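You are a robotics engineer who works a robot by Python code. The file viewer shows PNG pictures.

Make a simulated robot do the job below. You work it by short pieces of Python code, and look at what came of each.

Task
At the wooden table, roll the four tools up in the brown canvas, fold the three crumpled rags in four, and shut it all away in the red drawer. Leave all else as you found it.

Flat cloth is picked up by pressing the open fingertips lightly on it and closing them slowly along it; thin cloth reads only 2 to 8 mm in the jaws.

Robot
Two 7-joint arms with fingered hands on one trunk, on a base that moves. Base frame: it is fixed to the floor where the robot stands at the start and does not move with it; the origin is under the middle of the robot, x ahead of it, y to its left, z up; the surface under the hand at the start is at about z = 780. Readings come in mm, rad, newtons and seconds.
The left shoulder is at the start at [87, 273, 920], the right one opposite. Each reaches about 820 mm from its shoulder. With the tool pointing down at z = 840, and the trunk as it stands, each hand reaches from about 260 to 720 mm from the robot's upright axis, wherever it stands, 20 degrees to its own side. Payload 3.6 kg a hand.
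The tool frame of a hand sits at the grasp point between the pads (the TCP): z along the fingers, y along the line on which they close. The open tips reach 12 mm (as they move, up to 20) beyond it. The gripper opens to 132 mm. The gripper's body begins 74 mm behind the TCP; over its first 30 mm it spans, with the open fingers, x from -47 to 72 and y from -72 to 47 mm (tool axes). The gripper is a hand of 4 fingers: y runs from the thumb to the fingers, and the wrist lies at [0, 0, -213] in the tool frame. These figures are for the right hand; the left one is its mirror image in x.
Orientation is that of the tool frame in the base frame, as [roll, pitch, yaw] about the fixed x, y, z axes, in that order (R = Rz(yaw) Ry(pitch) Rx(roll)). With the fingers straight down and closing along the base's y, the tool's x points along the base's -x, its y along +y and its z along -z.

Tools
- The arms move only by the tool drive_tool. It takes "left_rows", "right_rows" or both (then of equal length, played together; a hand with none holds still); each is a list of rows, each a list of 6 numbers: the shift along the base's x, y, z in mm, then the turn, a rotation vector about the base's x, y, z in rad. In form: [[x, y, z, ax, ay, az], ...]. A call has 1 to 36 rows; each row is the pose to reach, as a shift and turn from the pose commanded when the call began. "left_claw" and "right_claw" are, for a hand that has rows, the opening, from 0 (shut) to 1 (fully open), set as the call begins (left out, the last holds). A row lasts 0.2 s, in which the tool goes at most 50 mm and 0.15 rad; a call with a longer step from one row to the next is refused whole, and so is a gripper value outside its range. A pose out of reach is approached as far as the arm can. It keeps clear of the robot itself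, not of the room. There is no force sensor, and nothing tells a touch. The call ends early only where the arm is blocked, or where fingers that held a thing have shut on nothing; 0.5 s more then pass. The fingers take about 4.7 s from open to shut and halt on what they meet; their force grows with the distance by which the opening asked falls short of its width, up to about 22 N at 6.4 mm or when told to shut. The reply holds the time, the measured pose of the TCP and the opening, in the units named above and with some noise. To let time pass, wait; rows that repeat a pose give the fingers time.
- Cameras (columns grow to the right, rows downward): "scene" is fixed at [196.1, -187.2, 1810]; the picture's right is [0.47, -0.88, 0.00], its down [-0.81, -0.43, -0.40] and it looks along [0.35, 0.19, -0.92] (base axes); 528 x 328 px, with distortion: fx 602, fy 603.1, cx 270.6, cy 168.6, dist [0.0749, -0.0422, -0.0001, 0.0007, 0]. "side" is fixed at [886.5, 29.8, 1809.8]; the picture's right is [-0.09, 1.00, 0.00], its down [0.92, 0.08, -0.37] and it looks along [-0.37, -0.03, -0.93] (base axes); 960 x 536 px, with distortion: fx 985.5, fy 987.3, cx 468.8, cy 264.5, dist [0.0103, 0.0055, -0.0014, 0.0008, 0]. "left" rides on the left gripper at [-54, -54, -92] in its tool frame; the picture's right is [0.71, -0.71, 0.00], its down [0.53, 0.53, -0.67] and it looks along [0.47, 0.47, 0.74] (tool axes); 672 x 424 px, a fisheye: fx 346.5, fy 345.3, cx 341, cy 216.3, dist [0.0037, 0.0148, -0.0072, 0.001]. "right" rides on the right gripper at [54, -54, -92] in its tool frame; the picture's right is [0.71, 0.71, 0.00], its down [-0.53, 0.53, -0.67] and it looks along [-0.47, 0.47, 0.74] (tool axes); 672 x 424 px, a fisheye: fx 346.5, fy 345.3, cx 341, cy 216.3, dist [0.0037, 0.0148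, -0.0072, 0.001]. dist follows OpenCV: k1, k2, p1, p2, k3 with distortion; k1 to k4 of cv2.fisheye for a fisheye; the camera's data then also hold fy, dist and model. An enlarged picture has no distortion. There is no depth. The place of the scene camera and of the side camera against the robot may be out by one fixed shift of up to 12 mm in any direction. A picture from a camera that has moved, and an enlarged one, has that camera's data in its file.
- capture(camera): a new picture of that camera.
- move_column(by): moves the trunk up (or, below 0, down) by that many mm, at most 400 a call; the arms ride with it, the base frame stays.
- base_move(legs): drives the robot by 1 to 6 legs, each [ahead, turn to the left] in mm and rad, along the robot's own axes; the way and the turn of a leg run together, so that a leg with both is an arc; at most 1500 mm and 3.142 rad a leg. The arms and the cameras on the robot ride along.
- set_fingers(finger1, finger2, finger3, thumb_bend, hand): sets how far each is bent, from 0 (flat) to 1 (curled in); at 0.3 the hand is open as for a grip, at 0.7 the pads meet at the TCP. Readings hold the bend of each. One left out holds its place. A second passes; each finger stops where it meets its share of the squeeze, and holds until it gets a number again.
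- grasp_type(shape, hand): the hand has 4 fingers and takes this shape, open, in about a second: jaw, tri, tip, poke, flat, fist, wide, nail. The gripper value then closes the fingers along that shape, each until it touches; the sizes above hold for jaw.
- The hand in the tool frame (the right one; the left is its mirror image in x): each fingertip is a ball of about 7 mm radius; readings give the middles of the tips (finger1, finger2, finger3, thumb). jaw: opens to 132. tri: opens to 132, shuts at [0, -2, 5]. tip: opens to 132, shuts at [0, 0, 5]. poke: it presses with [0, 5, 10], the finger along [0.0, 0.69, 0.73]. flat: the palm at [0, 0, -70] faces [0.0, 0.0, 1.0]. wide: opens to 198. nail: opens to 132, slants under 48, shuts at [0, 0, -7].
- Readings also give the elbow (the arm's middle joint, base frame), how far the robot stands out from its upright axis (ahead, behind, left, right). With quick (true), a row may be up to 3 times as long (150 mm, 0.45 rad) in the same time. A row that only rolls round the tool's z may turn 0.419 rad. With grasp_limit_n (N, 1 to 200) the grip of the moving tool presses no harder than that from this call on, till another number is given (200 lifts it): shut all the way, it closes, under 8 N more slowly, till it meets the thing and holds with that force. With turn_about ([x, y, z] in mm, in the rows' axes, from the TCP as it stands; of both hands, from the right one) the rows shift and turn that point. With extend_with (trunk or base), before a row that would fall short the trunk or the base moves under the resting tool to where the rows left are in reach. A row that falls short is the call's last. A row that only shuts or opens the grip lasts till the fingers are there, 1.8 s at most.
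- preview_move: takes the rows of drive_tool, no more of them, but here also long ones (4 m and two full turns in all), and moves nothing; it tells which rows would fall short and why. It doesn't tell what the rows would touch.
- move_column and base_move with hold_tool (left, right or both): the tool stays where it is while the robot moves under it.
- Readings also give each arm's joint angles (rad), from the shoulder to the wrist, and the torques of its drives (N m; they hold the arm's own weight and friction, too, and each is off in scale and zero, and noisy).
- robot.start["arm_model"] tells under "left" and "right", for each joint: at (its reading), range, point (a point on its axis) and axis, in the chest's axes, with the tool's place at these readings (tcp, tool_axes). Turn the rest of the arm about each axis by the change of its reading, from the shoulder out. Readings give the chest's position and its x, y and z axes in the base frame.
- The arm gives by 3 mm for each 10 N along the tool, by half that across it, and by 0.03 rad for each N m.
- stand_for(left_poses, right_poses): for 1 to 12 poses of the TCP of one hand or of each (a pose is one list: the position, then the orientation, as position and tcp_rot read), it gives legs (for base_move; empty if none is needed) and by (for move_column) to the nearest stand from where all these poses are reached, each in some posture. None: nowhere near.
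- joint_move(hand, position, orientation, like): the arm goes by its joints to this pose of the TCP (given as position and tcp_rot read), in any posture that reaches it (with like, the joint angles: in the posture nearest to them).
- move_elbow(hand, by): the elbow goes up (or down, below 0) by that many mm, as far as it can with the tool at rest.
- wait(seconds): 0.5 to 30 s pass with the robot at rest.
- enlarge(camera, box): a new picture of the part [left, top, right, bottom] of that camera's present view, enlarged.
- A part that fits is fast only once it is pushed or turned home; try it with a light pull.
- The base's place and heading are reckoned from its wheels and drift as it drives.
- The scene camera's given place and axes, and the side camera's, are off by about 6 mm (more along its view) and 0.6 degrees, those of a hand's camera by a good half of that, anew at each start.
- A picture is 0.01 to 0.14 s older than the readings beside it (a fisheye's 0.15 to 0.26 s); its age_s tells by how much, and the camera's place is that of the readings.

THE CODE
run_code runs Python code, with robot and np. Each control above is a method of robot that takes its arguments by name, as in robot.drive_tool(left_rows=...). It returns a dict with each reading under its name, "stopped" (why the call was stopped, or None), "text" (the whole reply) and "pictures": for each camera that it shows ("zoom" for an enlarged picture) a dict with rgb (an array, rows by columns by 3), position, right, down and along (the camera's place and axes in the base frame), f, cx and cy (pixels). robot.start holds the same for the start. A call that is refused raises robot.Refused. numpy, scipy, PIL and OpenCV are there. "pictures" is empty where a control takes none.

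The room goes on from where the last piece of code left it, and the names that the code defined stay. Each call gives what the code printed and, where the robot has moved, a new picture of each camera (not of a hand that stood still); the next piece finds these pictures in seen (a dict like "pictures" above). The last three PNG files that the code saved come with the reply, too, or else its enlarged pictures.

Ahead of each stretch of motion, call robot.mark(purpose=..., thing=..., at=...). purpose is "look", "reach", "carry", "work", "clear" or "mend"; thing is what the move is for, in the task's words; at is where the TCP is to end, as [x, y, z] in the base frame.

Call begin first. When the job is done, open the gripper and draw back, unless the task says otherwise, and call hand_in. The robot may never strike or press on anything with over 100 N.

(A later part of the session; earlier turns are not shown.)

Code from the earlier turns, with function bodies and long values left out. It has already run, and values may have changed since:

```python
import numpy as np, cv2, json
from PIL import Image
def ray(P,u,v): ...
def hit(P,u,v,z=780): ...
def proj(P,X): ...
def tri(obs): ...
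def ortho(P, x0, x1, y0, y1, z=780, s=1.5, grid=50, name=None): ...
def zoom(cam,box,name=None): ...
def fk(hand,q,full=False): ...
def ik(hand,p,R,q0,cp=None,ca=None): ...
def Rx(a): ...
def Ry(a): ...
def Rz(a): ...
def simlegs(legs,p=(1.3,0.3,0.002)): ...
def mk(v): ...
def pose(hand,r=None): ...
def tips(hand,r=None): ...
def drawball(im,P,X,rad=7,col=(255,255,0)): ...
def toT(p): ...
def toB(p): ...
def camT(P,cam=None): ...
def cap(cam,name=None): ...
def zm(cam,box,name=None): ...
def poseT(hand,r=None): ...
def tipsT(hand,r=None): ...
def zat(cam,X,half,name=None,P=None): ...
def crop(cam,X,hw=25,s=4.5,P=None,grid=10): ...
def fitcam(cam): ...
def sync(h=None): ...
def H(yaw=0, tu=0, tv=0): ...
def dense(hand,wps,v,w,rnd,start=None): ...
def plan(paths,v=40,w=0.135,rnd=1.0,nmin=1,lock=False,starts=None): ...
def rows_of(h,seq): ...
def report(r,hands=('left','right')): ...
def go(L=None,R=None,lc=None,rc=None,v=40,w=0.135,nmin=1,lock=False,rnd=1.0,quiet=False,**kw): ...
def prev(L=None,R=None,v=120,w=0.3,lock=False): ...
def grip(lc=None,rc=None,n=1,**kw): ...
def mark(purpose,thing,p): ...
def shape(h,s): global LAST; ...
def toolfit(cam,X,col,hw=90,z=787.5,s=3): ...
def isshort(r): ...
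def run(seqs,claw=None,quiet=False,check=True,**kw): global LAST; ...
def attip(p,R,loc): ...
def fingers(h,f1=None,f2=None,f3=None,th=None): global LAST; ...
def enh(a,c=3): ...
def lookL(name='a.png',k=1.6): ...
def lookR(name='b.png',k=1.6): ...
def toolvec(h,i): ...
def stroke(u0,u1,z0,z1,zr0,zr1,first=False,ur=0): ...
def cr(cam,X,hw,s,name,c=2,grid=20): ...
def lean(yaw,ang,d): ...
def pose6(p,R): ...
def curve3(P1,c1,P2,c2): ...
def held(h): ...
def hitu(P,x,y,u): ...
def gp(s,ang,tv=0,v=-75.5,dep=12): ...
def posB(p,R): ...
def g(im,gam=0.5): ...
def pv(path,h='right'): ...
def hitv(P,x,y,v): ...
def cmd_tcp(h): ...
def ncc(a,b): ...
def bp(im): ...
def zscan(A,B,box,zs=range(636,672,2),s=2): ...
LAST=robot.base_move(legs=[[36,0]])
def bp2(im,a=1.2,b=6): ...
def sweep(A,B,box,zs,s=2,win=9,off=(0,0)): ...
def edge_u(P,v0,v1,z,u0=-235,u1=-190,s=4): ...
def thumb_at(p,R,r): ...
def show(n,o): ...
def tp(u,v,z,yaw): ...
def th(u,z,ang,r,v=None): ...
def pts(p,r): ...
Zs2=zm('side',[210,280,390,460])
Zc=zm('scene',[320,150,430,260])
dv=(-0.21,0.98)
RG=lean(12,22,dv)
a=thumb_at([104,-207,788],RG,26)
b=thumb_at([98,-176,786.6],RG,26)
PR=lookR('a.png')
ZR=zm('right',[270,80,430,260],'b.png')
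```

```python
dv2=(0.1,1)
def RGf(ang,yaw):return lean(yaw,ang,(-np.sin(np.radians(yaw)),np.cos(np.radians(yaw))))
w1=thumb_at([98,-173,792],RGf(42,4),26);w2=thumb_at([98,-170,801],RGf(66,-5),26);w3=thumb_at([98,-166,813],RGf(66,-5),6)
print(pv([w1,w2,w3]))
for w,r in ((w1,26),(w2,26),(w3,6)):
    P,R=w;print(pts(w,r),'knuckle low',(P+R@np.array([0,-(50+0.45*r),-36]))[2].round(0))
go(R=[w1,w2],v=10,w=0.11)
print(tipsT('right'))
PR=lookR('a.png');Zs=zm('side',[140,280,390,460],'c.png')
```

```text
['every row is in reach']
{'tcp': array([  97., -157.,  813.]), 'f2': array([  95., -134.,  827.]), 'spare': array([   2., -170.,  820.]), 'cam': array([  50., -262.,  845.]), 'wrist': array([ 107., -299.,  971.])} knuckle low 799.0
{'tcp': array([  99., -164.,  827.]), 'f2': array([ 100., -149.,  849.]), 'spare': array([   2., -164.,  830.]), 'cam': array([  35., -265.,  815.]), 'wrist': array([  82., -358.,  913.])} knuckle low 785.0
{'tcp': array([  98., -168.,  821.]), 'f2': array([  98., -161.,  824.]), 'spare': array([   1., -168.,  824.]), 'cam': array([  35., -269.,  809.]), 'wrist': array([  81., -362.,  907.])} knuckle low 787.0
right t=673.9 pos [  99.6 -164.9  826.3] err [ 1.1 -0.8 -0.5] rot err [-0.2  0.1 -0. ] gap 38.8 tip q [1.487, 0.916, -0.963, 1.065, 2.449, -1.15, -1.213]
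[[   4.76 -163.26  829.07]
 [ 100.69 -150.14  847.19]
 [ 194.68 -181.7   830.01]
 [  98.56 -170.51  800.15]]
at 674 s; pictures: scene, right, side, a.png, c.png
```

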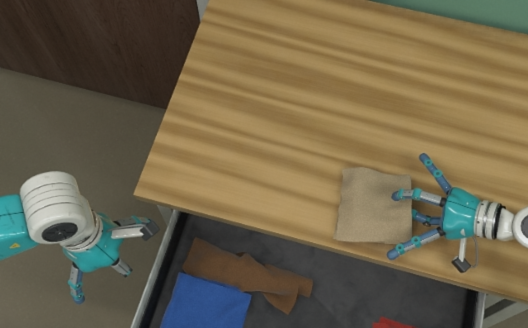

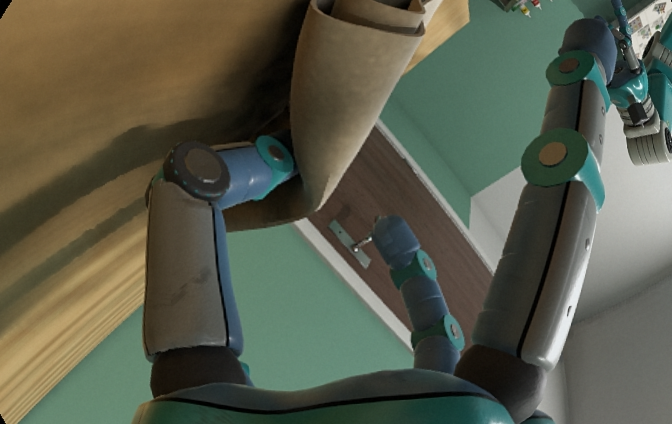

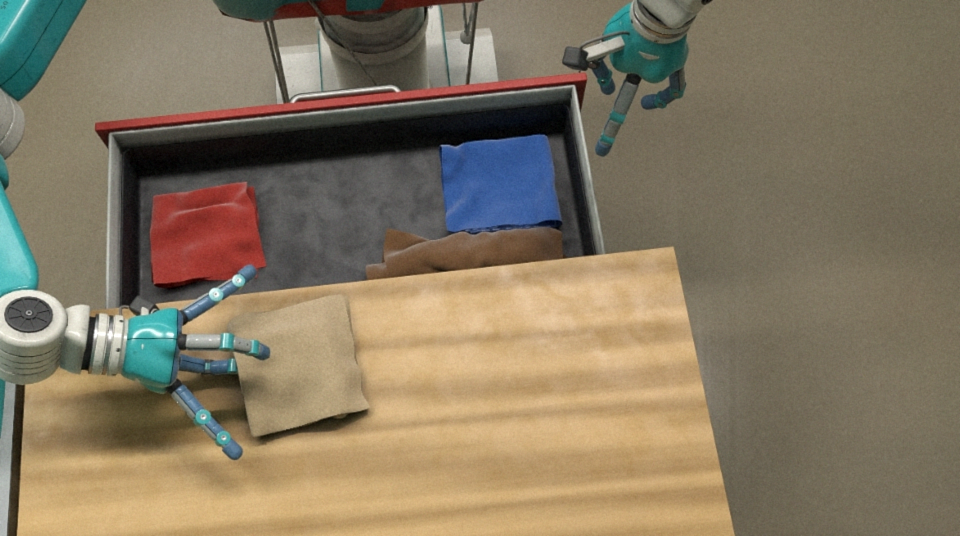

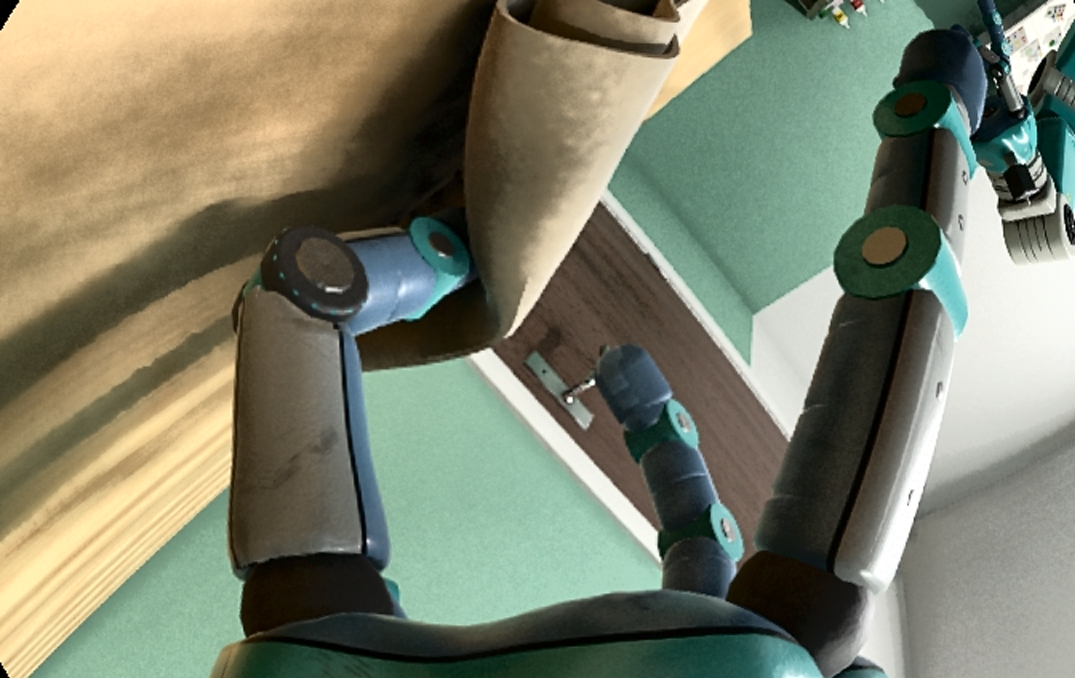

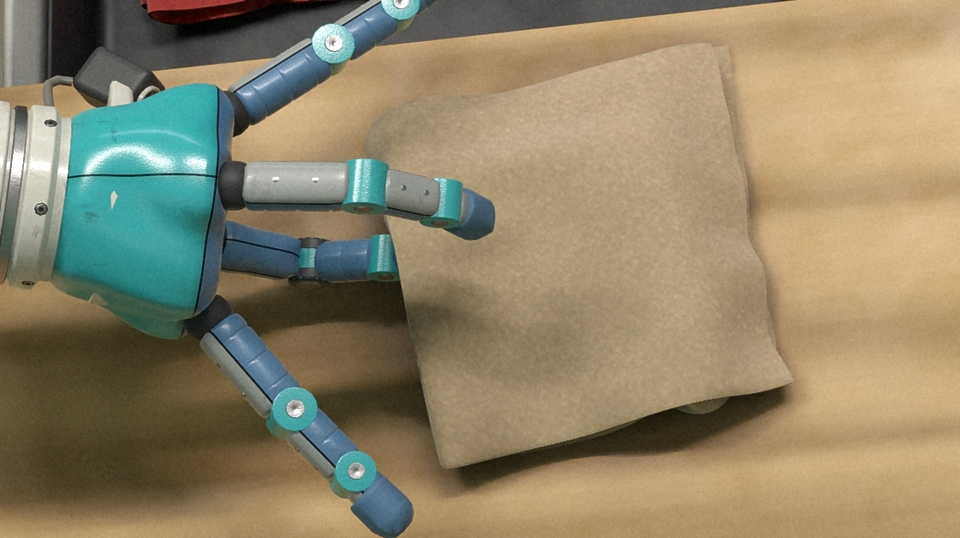

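```python
w3=thumb_at([98,-164,812],RGf(66,-5),6)
go(R=[(w3[0],w3[1],2)],rc=0,nmin=7,quiet=True)
grip(rc=0)
print(tipsT('right'),held('right'))
PR=lookR('b.png')
mark('carry','beige rag',[-135,-132,697])
go(R=[([96,-160,850],RGf(56,-3),10),([85,-140,890],RGf(42,0),14)],w=0.1)
print(held('right'))
PR=lookR('a.png');Zs=zm('side',[160,250,410,450],'c.png')
```

```text
right t=676.6 pos [  99.  -166.4  818.5] err [ 1.1 -0.2 -1. ] rot err [-0.3  0.1  0.1] gap 0.0 tip q [1.471, 0.915, -0.96, 1.066, 2.447, -1.148, -1.225]
[[  14.13 -159.61  819.23]
 [  99.72 -156.37  818.58]
 [ 185.91 -175.36  819.02]
 [  98.69 -162.25  808.32]] 11.9
right t=678.5 pos [  86.5 -140.6  888.5] err [ 1.5 -0.6 -1.5] rot err [-0.  -0.2 -0.1] gap 0.0 tip q [1.845, 0.822, -1.131, 0.929, 2.213, -1.438, -0.995]
11.2
at 679 s; pictures: scene, right, side, b.png, a.png, c.png
```

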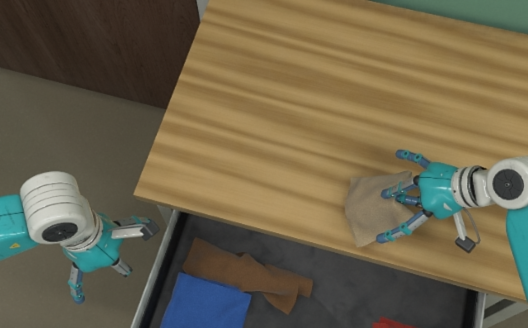

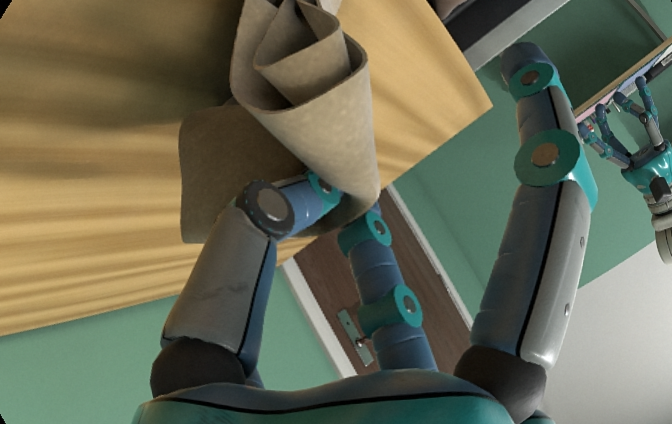

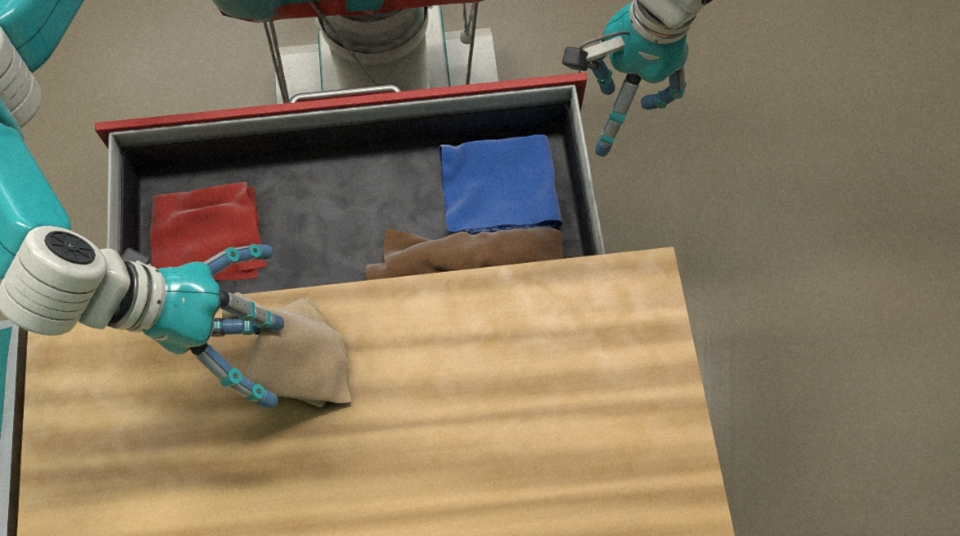

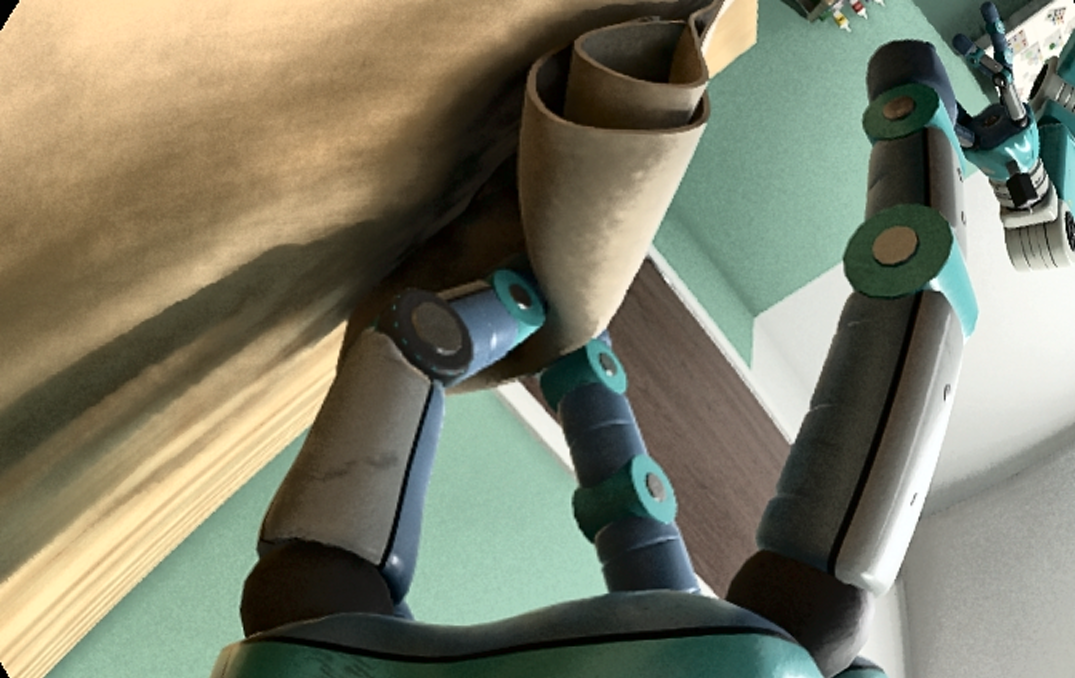

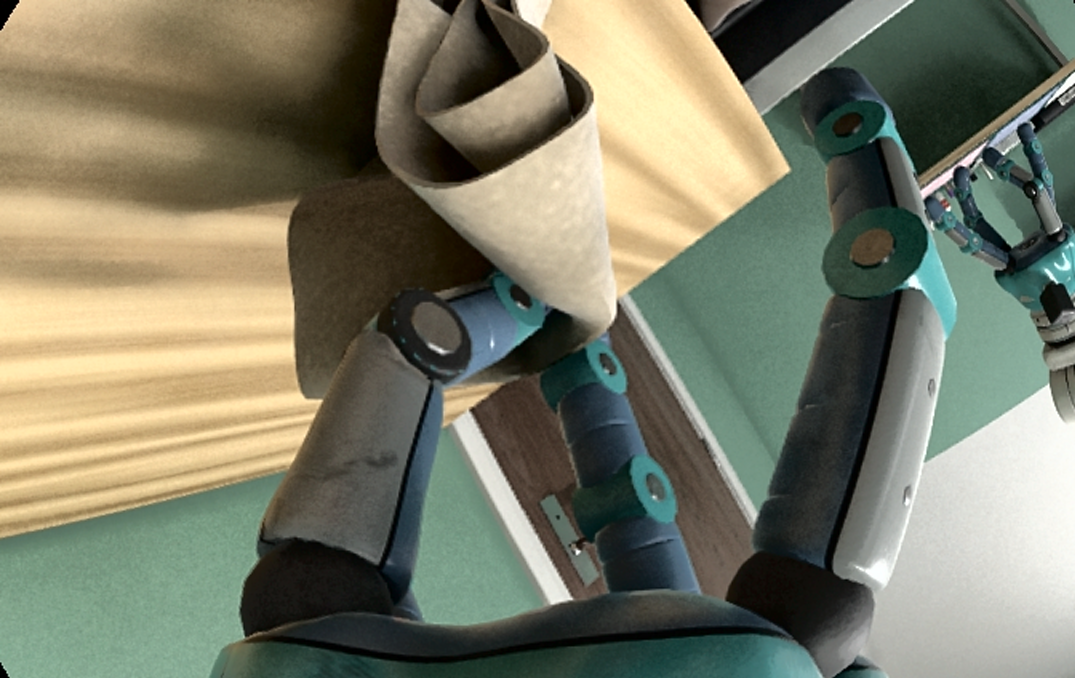

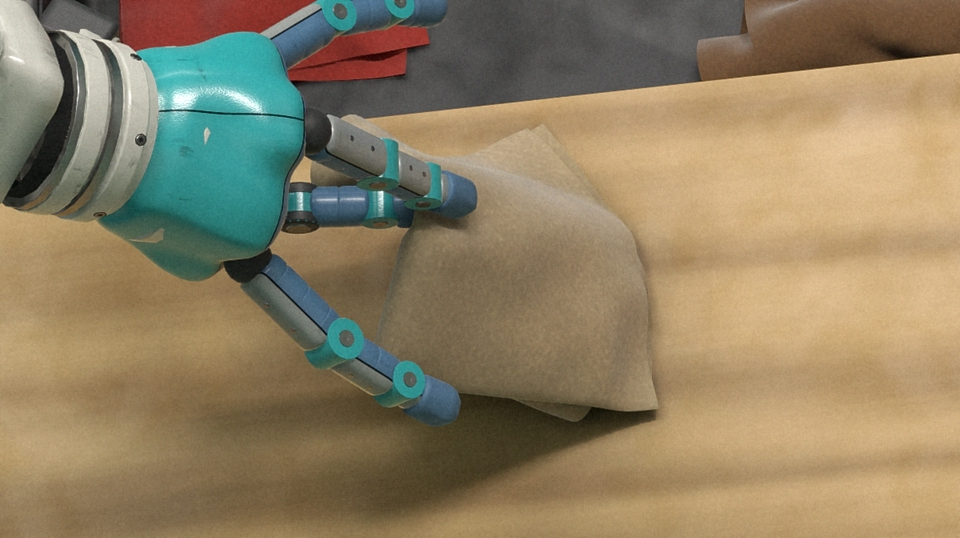

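```python
go(R=[([55,-115,922],RGf(40,0),16),([-70,-50,915],RGf(40,0),24),([-138,-20,860],RGf(40,0),22),([-142,-16,790],RGf(40,0),16)],w=0.1)
print(held('right'),tipsT('right'))
PR=lookR('a.png');Zs=zm('side',[260,110,500,290],'c.png')
Zc=zm('scene',[220,255,380,328]);Image.fromarray(cv2.resize(g(Zc['rgb'],0.7),None,fx=2,fy=2,interpolation=cv2.INTER_CUBIC)).save('b.png')
```

```text
right t=683.2 pos [-141.9  -16.1  788.8] err [ 0.1 -0.1 -1.2] rot err [0.2 0.  0.1] gap 0.0 tip q [1.859, 0.97, -1.375, 2.087, 1.819, -0.759, -0.089]
11.1 [[-216.5   -13.46  785.52]
 [-141.31   -7.03  784.56]
 [ -66.    -13.75  785.99]
 [-141.1   -16.03  778.01]]
at 685 s; pictures: scene, right, side, a.png, c.png, b.png
```

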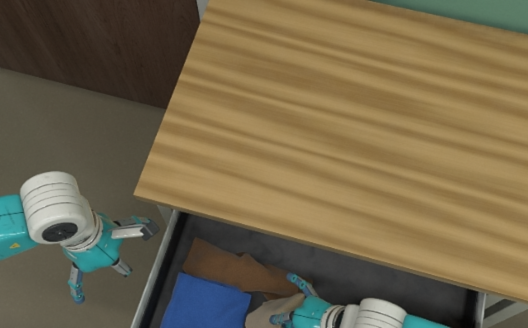

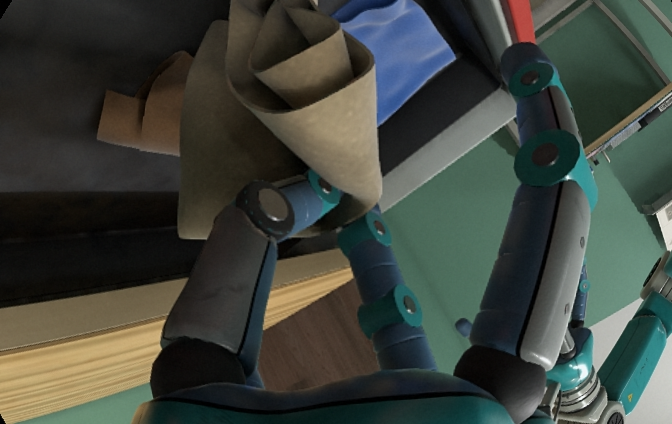

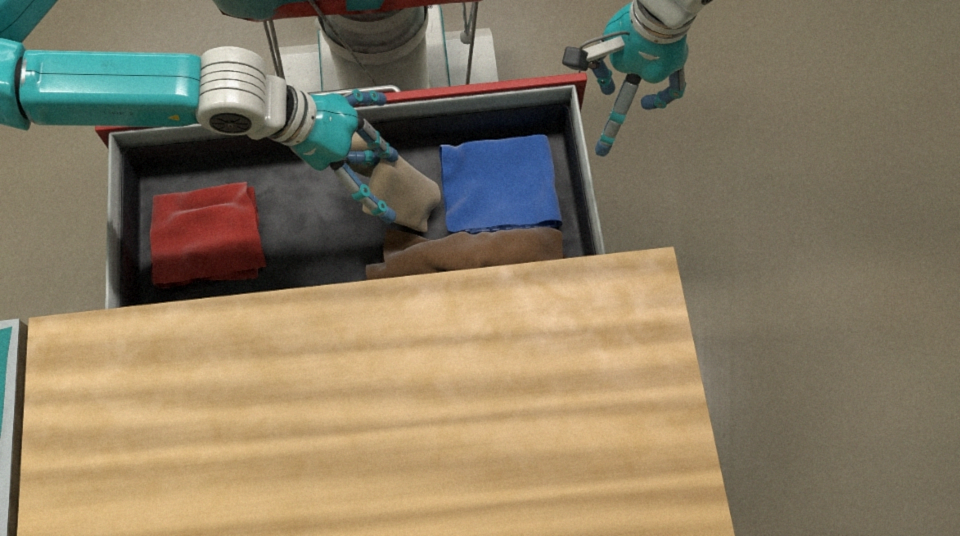

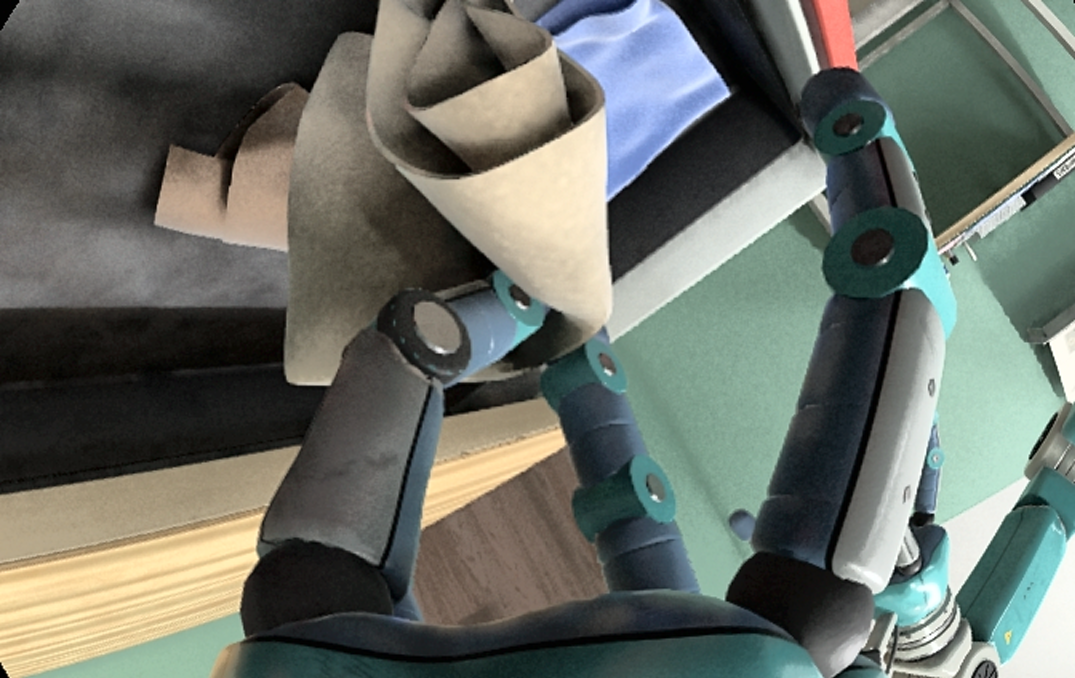

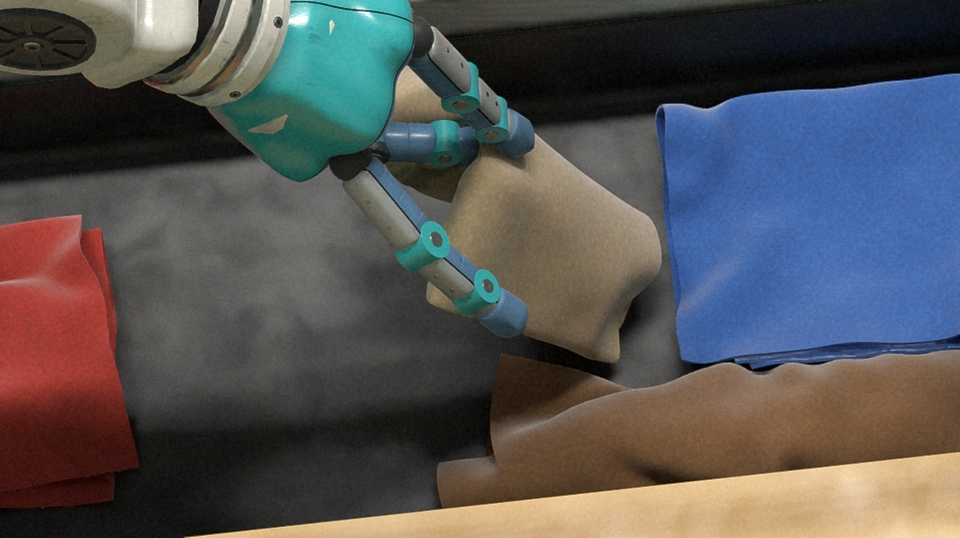

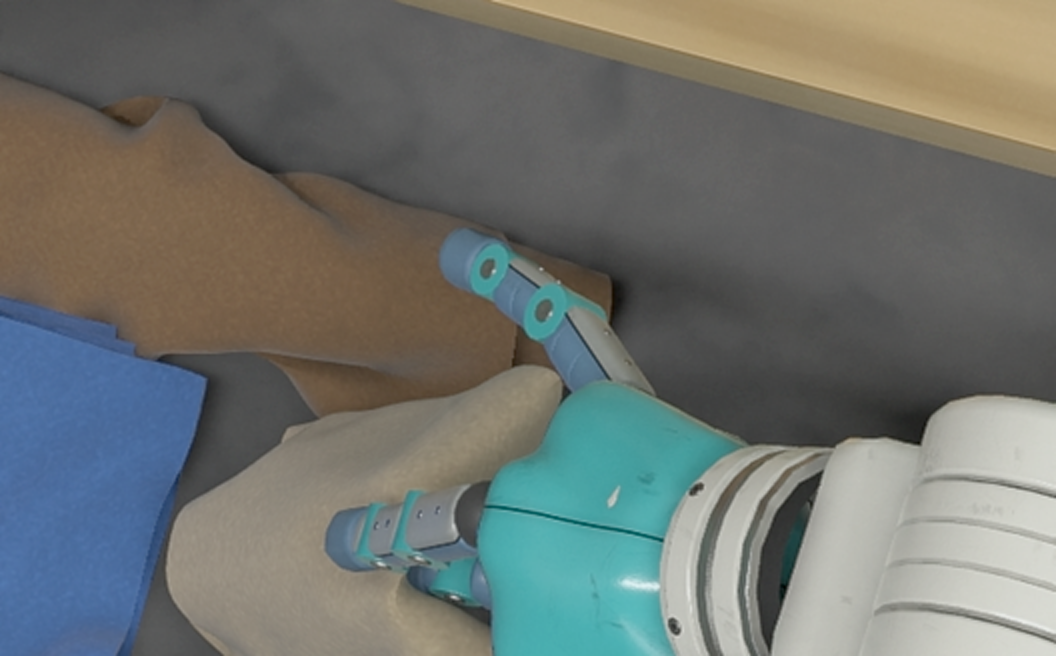

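```python
T0=poseT('right')[0]
Zs3=zm('side',[335,120,455,240],'a.png');ZR=zm('right',[160,0,420,140],'b.png')
show('far crease corner',[(PR,288/1.6,383/1.6),(Zs,428,297),(Zc,555/2,372/2)])
show('far tail corner B',[(PR,345/1.6,35/1.6),(Zs,615,360)])
show('tail middle',[(Zs,660,250),(Zc,168/2,555/2)])
for z in (670,690,710,730):print(z,(hit(Zs,390,170,z)-T0).round(0),(hit(Zs,450,200,z)-T0).round(0),(hit(PR,378/1.6,3,z)-T0).round(0))
for z in (750,760,770):print(z,(hit(PR,400/1.6,170/1.6,z)-T0).round(0),(hit(PR,600/1.6,100/1.6,z)-T0).round(0),(hit(Zs,400,75,z)-T0).round(0))
```

```text
far crease corner [ 61. -31. -20.] [4.7, 2.8, 2.5]
far tail corner B [  31.   32. -174.] [3.9, 3.9]
tail middle [   6.   59. -115.] [0.1, 0.1]
670 [ -47.  -52. -119.] [ -30.  -27. -119.] [  -5.   -3. -119.]
690 [-36. -50. -99.] [-19. -26. -99.] [-11. -15. -99.]
710 [-26. -49. -79.] [ -9. -25. -79.] [-17. -28. -79.]
730 [-15. -47. -59.] [  1. -24. -59.] [-24. -41. -59.]
750 [ -0. -24. -39.] [-37.   9. -39.] [-47. -39. -39.]
760 [ -8. -34. -29.] [-39.  -6. -29.] [-41. -38. -29.]
770 [-15. -44. -19.] [-42. -21. -19.] [-36. -37. -19.]
at 685 s; pictures: a.png, b.png
```

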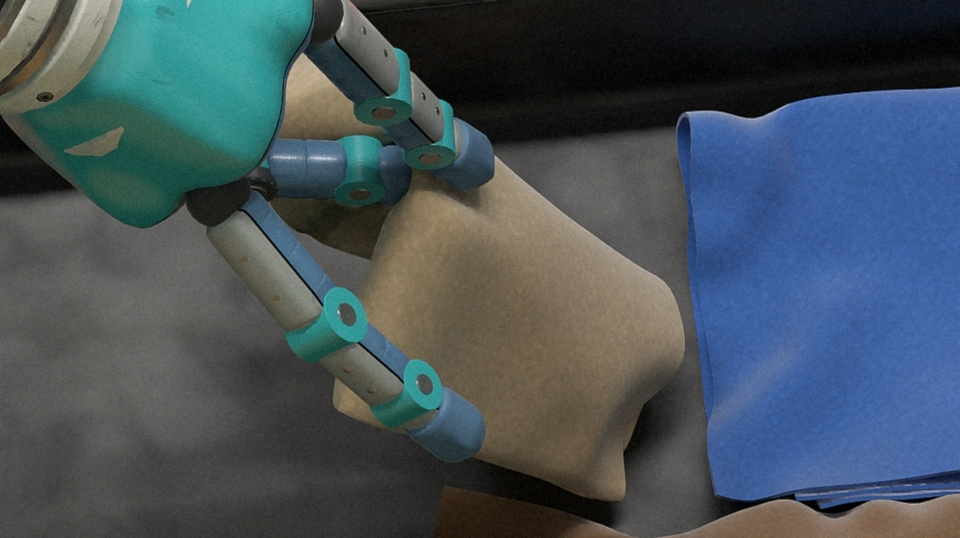

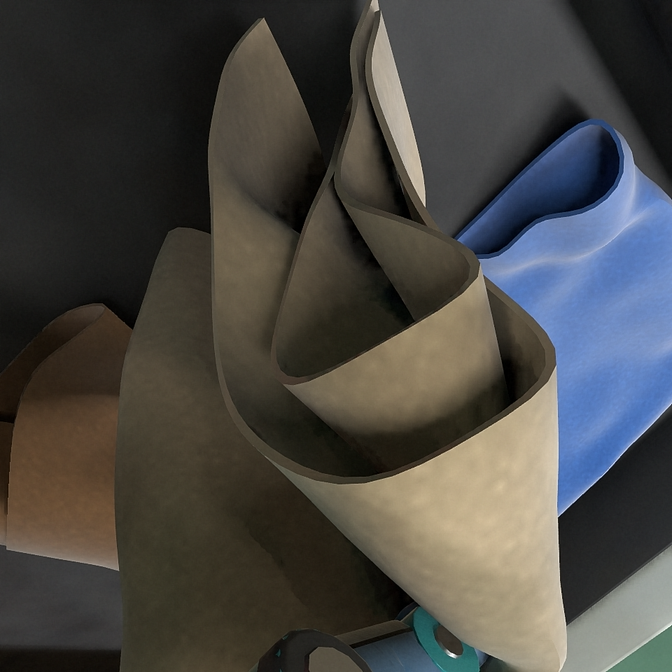

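```python
go(R=[([-143,-26,772],RGf(42,-10),7),([-143,-52,750],RGf(45,-13),8),([-142,-82,732],RGf(48,-13),8)],w=0.09)
print(held('right'),tipsT('right'))
PR=lookR('a.png');Zs=zm('side',[240,110,480,290],'c.png')
```

```text
right t=687.3 pos [-141.8  -82.3  731.4] err [ 0.2 -0.3 -0.6] rot err [-0.2 -0.1  0.1] gap 0.0 tip q [1.696, 1.216, -1.518, 2.328, 1.326, -0.482, 0.284]
11.1 [[-213.83  -62.53  728.29]
 [-139.11  -73.14  728.41]
 [ -67.27  -96.77  729.14]
 [-140.69  -81.02  720.72]]
at 688 s; pictures: scene, right, side, a.png, c.png
```

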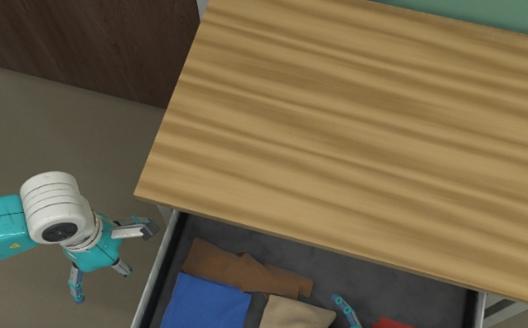

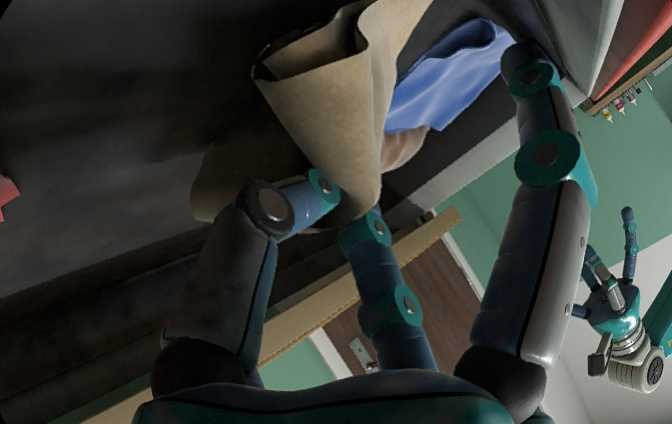

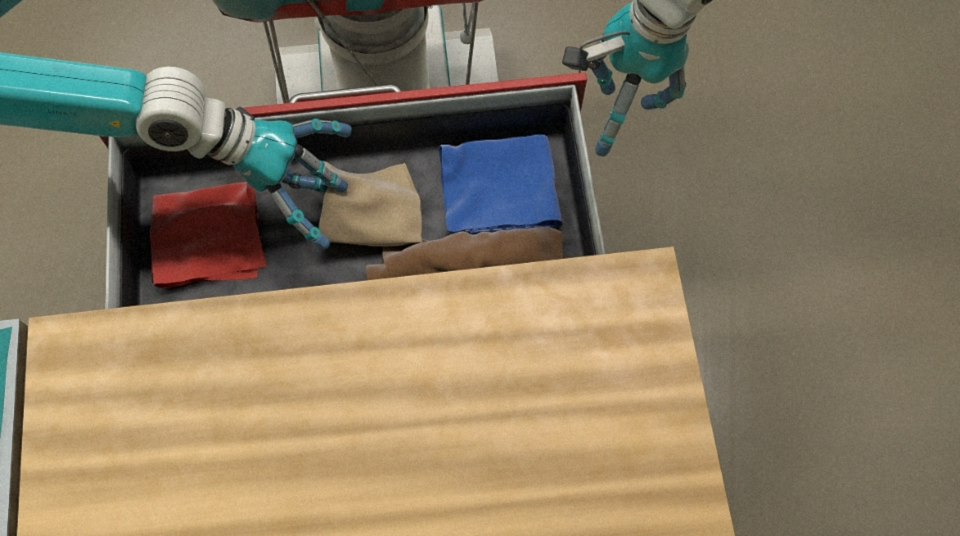

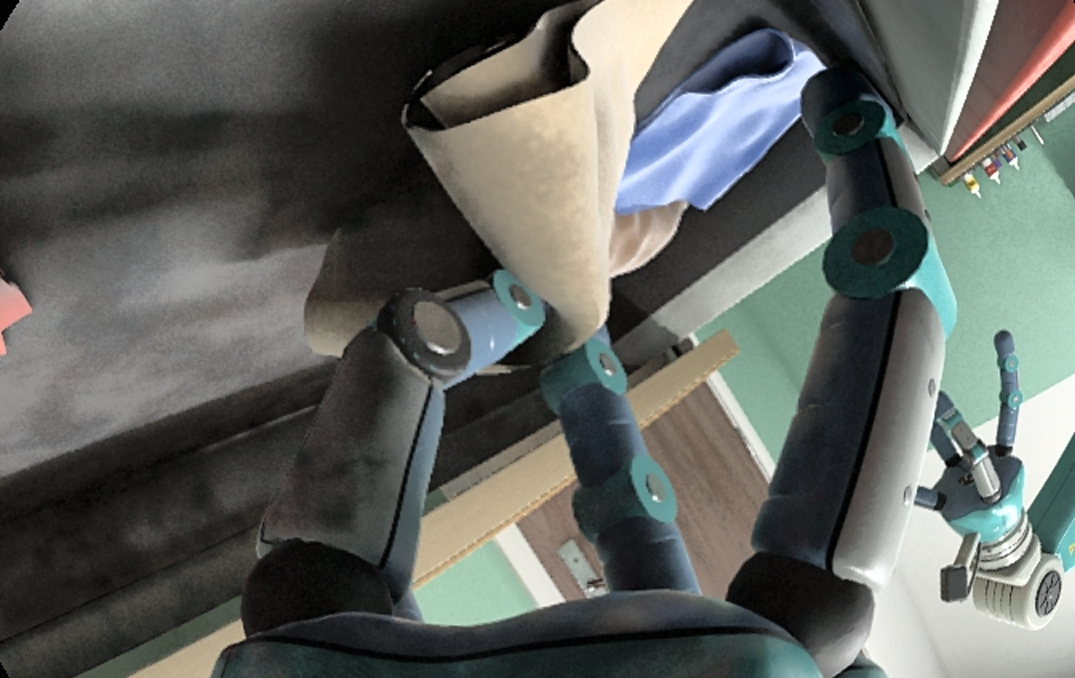

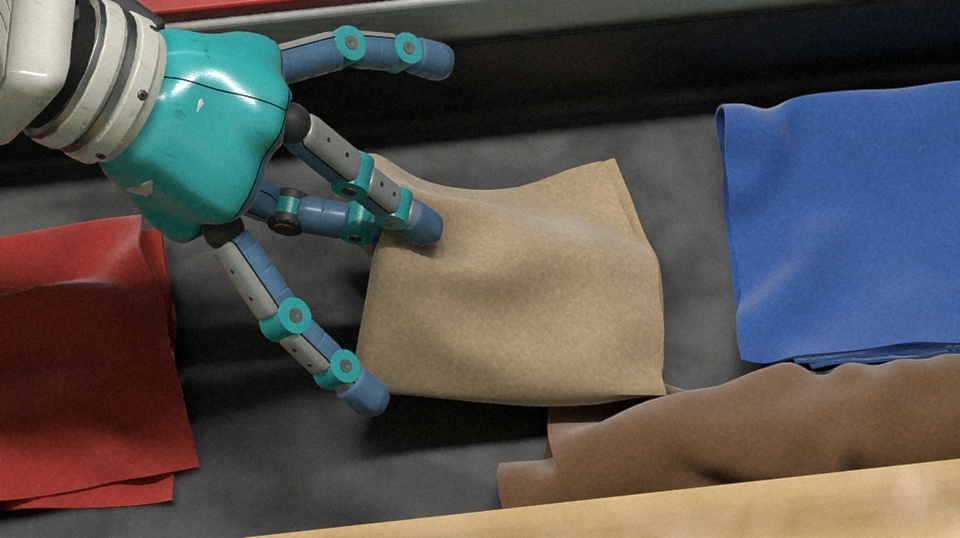

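```python
T0=poseT('right')[0]
ZR=zm('right',[230,0,430,130],'b.png');Zs3=zm('side',[305,140,425,260],'a.png')
for z in (665,675,685,695,705):print(z,(hit(PR,404/1.6,118/1.6,z)-T0).round(0),(hit(PR,585/1.6,75/1.6,z)-T0).round(0),'|',(hit(Zs,374,154,z)-T0).round(0),(hit(Zs,365,248,z)-T0).round(0))
print(PR['position']-T0)
show('far crease corner',[(PR,305/1.6,320/1.6),(Zs,357,360)])
```

```text
665 [  3.   1. -66.] [-20.  57. -66.] | [-61. -18. -66.] [-17. -24. -66.]
675 [ -6. -10. -56.] [-26.  41. -56.] | [-56. -17. -56.] [-12. -23. -56.]
685 [-15. -20. -46.] [-33.  24. -46.] | [-50. -16. -46.] [ -7. -22. -46.]
695 [-24. -30. -36.] [-39.   8. -36.] | [-45. -15. -36.] [ -2. -21. -36.]
705 [-33. -40. -26.] [-45.  -9. -26.] | [-39. -14. -26.] [  3. -20. -26.]
[-76.34 -90.09  22.3 ]
far crease corner [ 48. -27. -37.] [0.8, 0.8]
at 688 s; pictures: b.png, a.png
```

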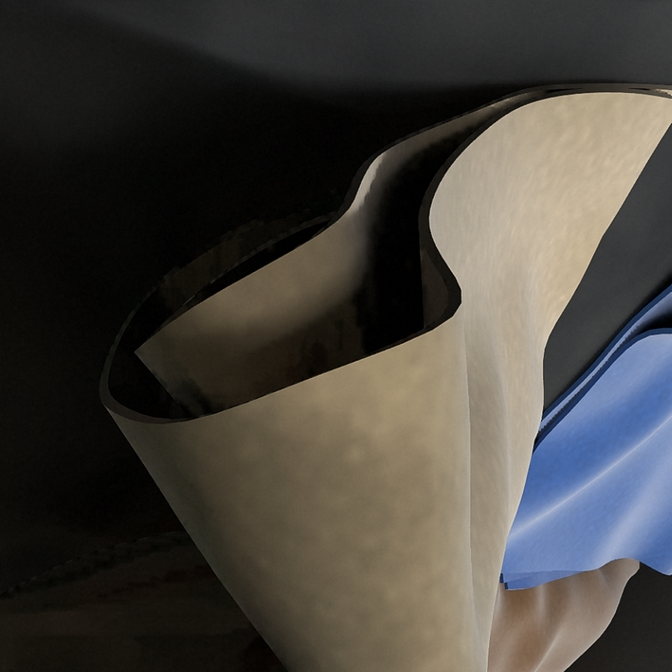

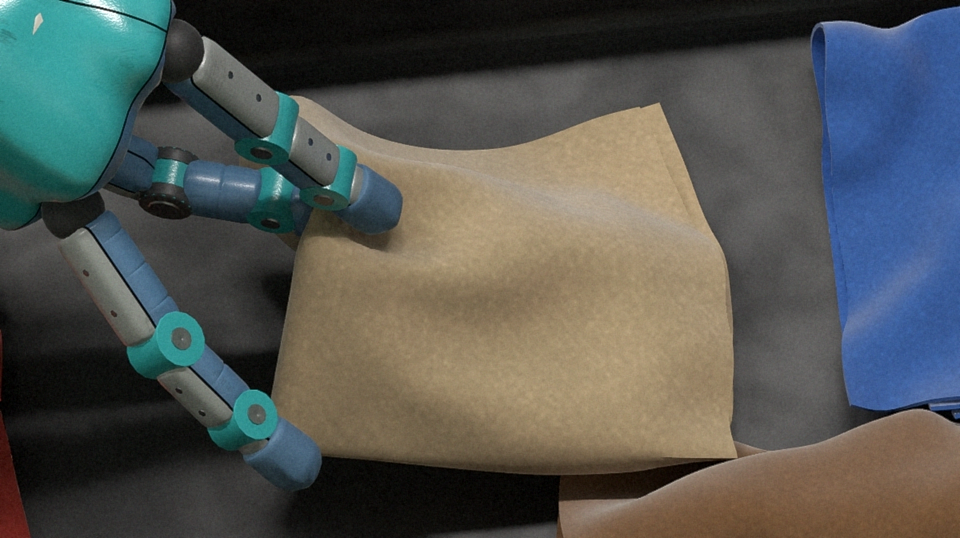

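```python
go(R=[([-138,-104,714],H(-10,2,44),6),([-128,-122,703],H(-6,-3,39),5),([-122,-136,697],H(-2,-5,35),5)],w=0.08)
print(held('right'),tipsT('right'),LAST['right_bend'])
PR=lookR('a.png');Zs=zm('side',[220,120,460,300],'c.png')
```

```text
right t=690.6 pos [-121.7 -136.3  696. ] err [ 0.3 -0.3 -1. ] rot err [-0.1  0.2 -0.3] gap 0.0 tip q [1.665, 1.199, -1.504, 2.056, 1.993, -0.791, -0.522]
11.1 [[-196.19 -133.22  700.31]
 [-121.51 -127.66  690.89]
 [ -46.47 -134.96  685.05]
 [-121.99 -137.22  685.22]] [0.28, 0.67, 0.27, 0.7]
at 691 s; pictures: scene, right, side, a.png, c.png
```

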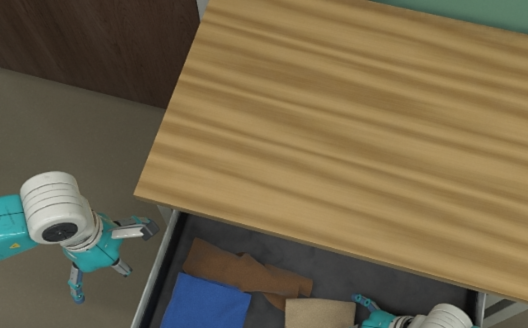

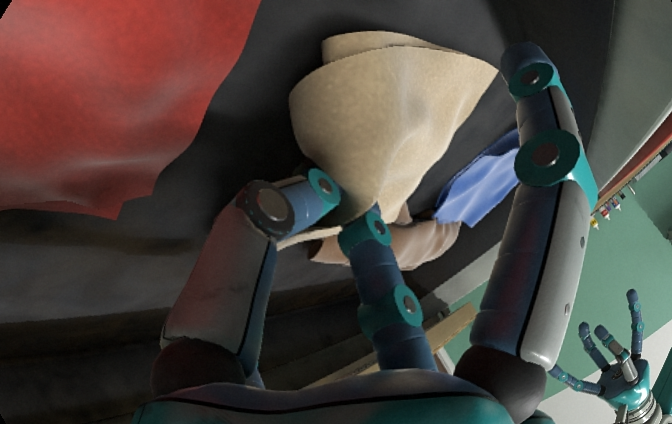

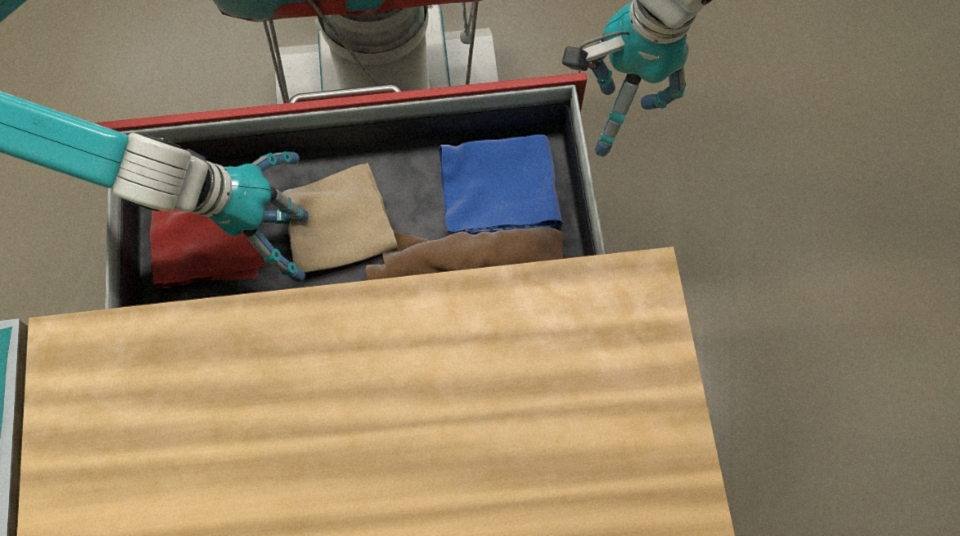

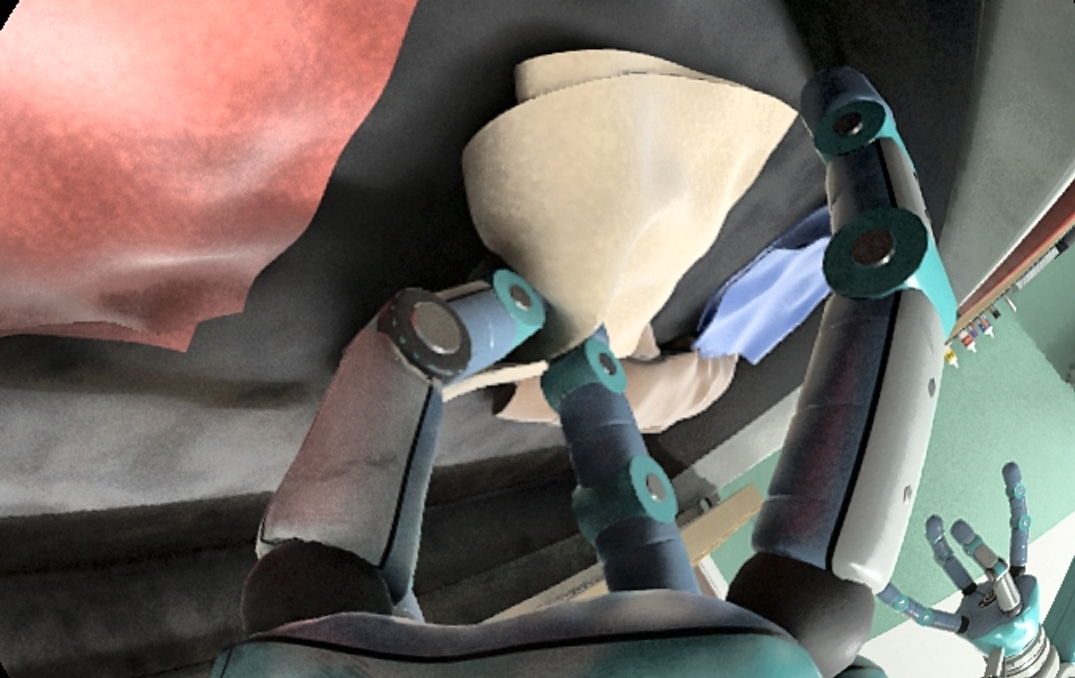

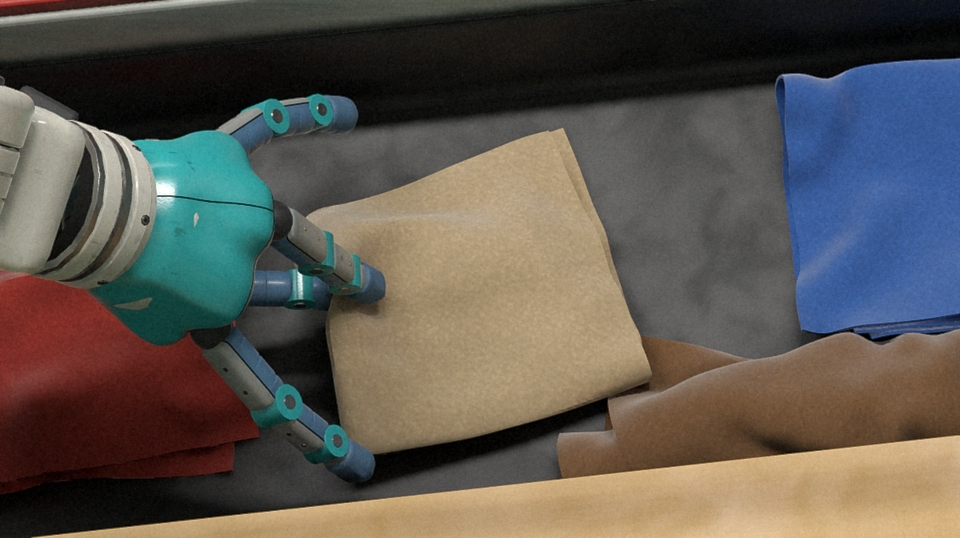

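```python
mark('clear','beige rag',[-200,-140,810])
fingers('right',None,0.6,None,0.5)
print(tipsT('right'))
PR=lookR('a.png');Zs=zm('side',[220,120,460,300],'c.png')
```

```text
right t 691.9 None [0.28, 0.62, 0.27, 0.53] [[74.6, 0.0, 4.3], [0.3, 11.8, 12.2], [-75.9, -0.1, 3.6], [0.1, -34.6, 5.4]] gap 67.2 [ 0.26  0.23 -1.1 ]
[[-196.31 -133.36  700.21]
 [-122.4  -119.12  692.67]
 [ -46.58 -133.75  684.95]
 [-124.36 -161.09  671.86]]
at 692 s; pictures: scene, right, side, a.png, c.png
```

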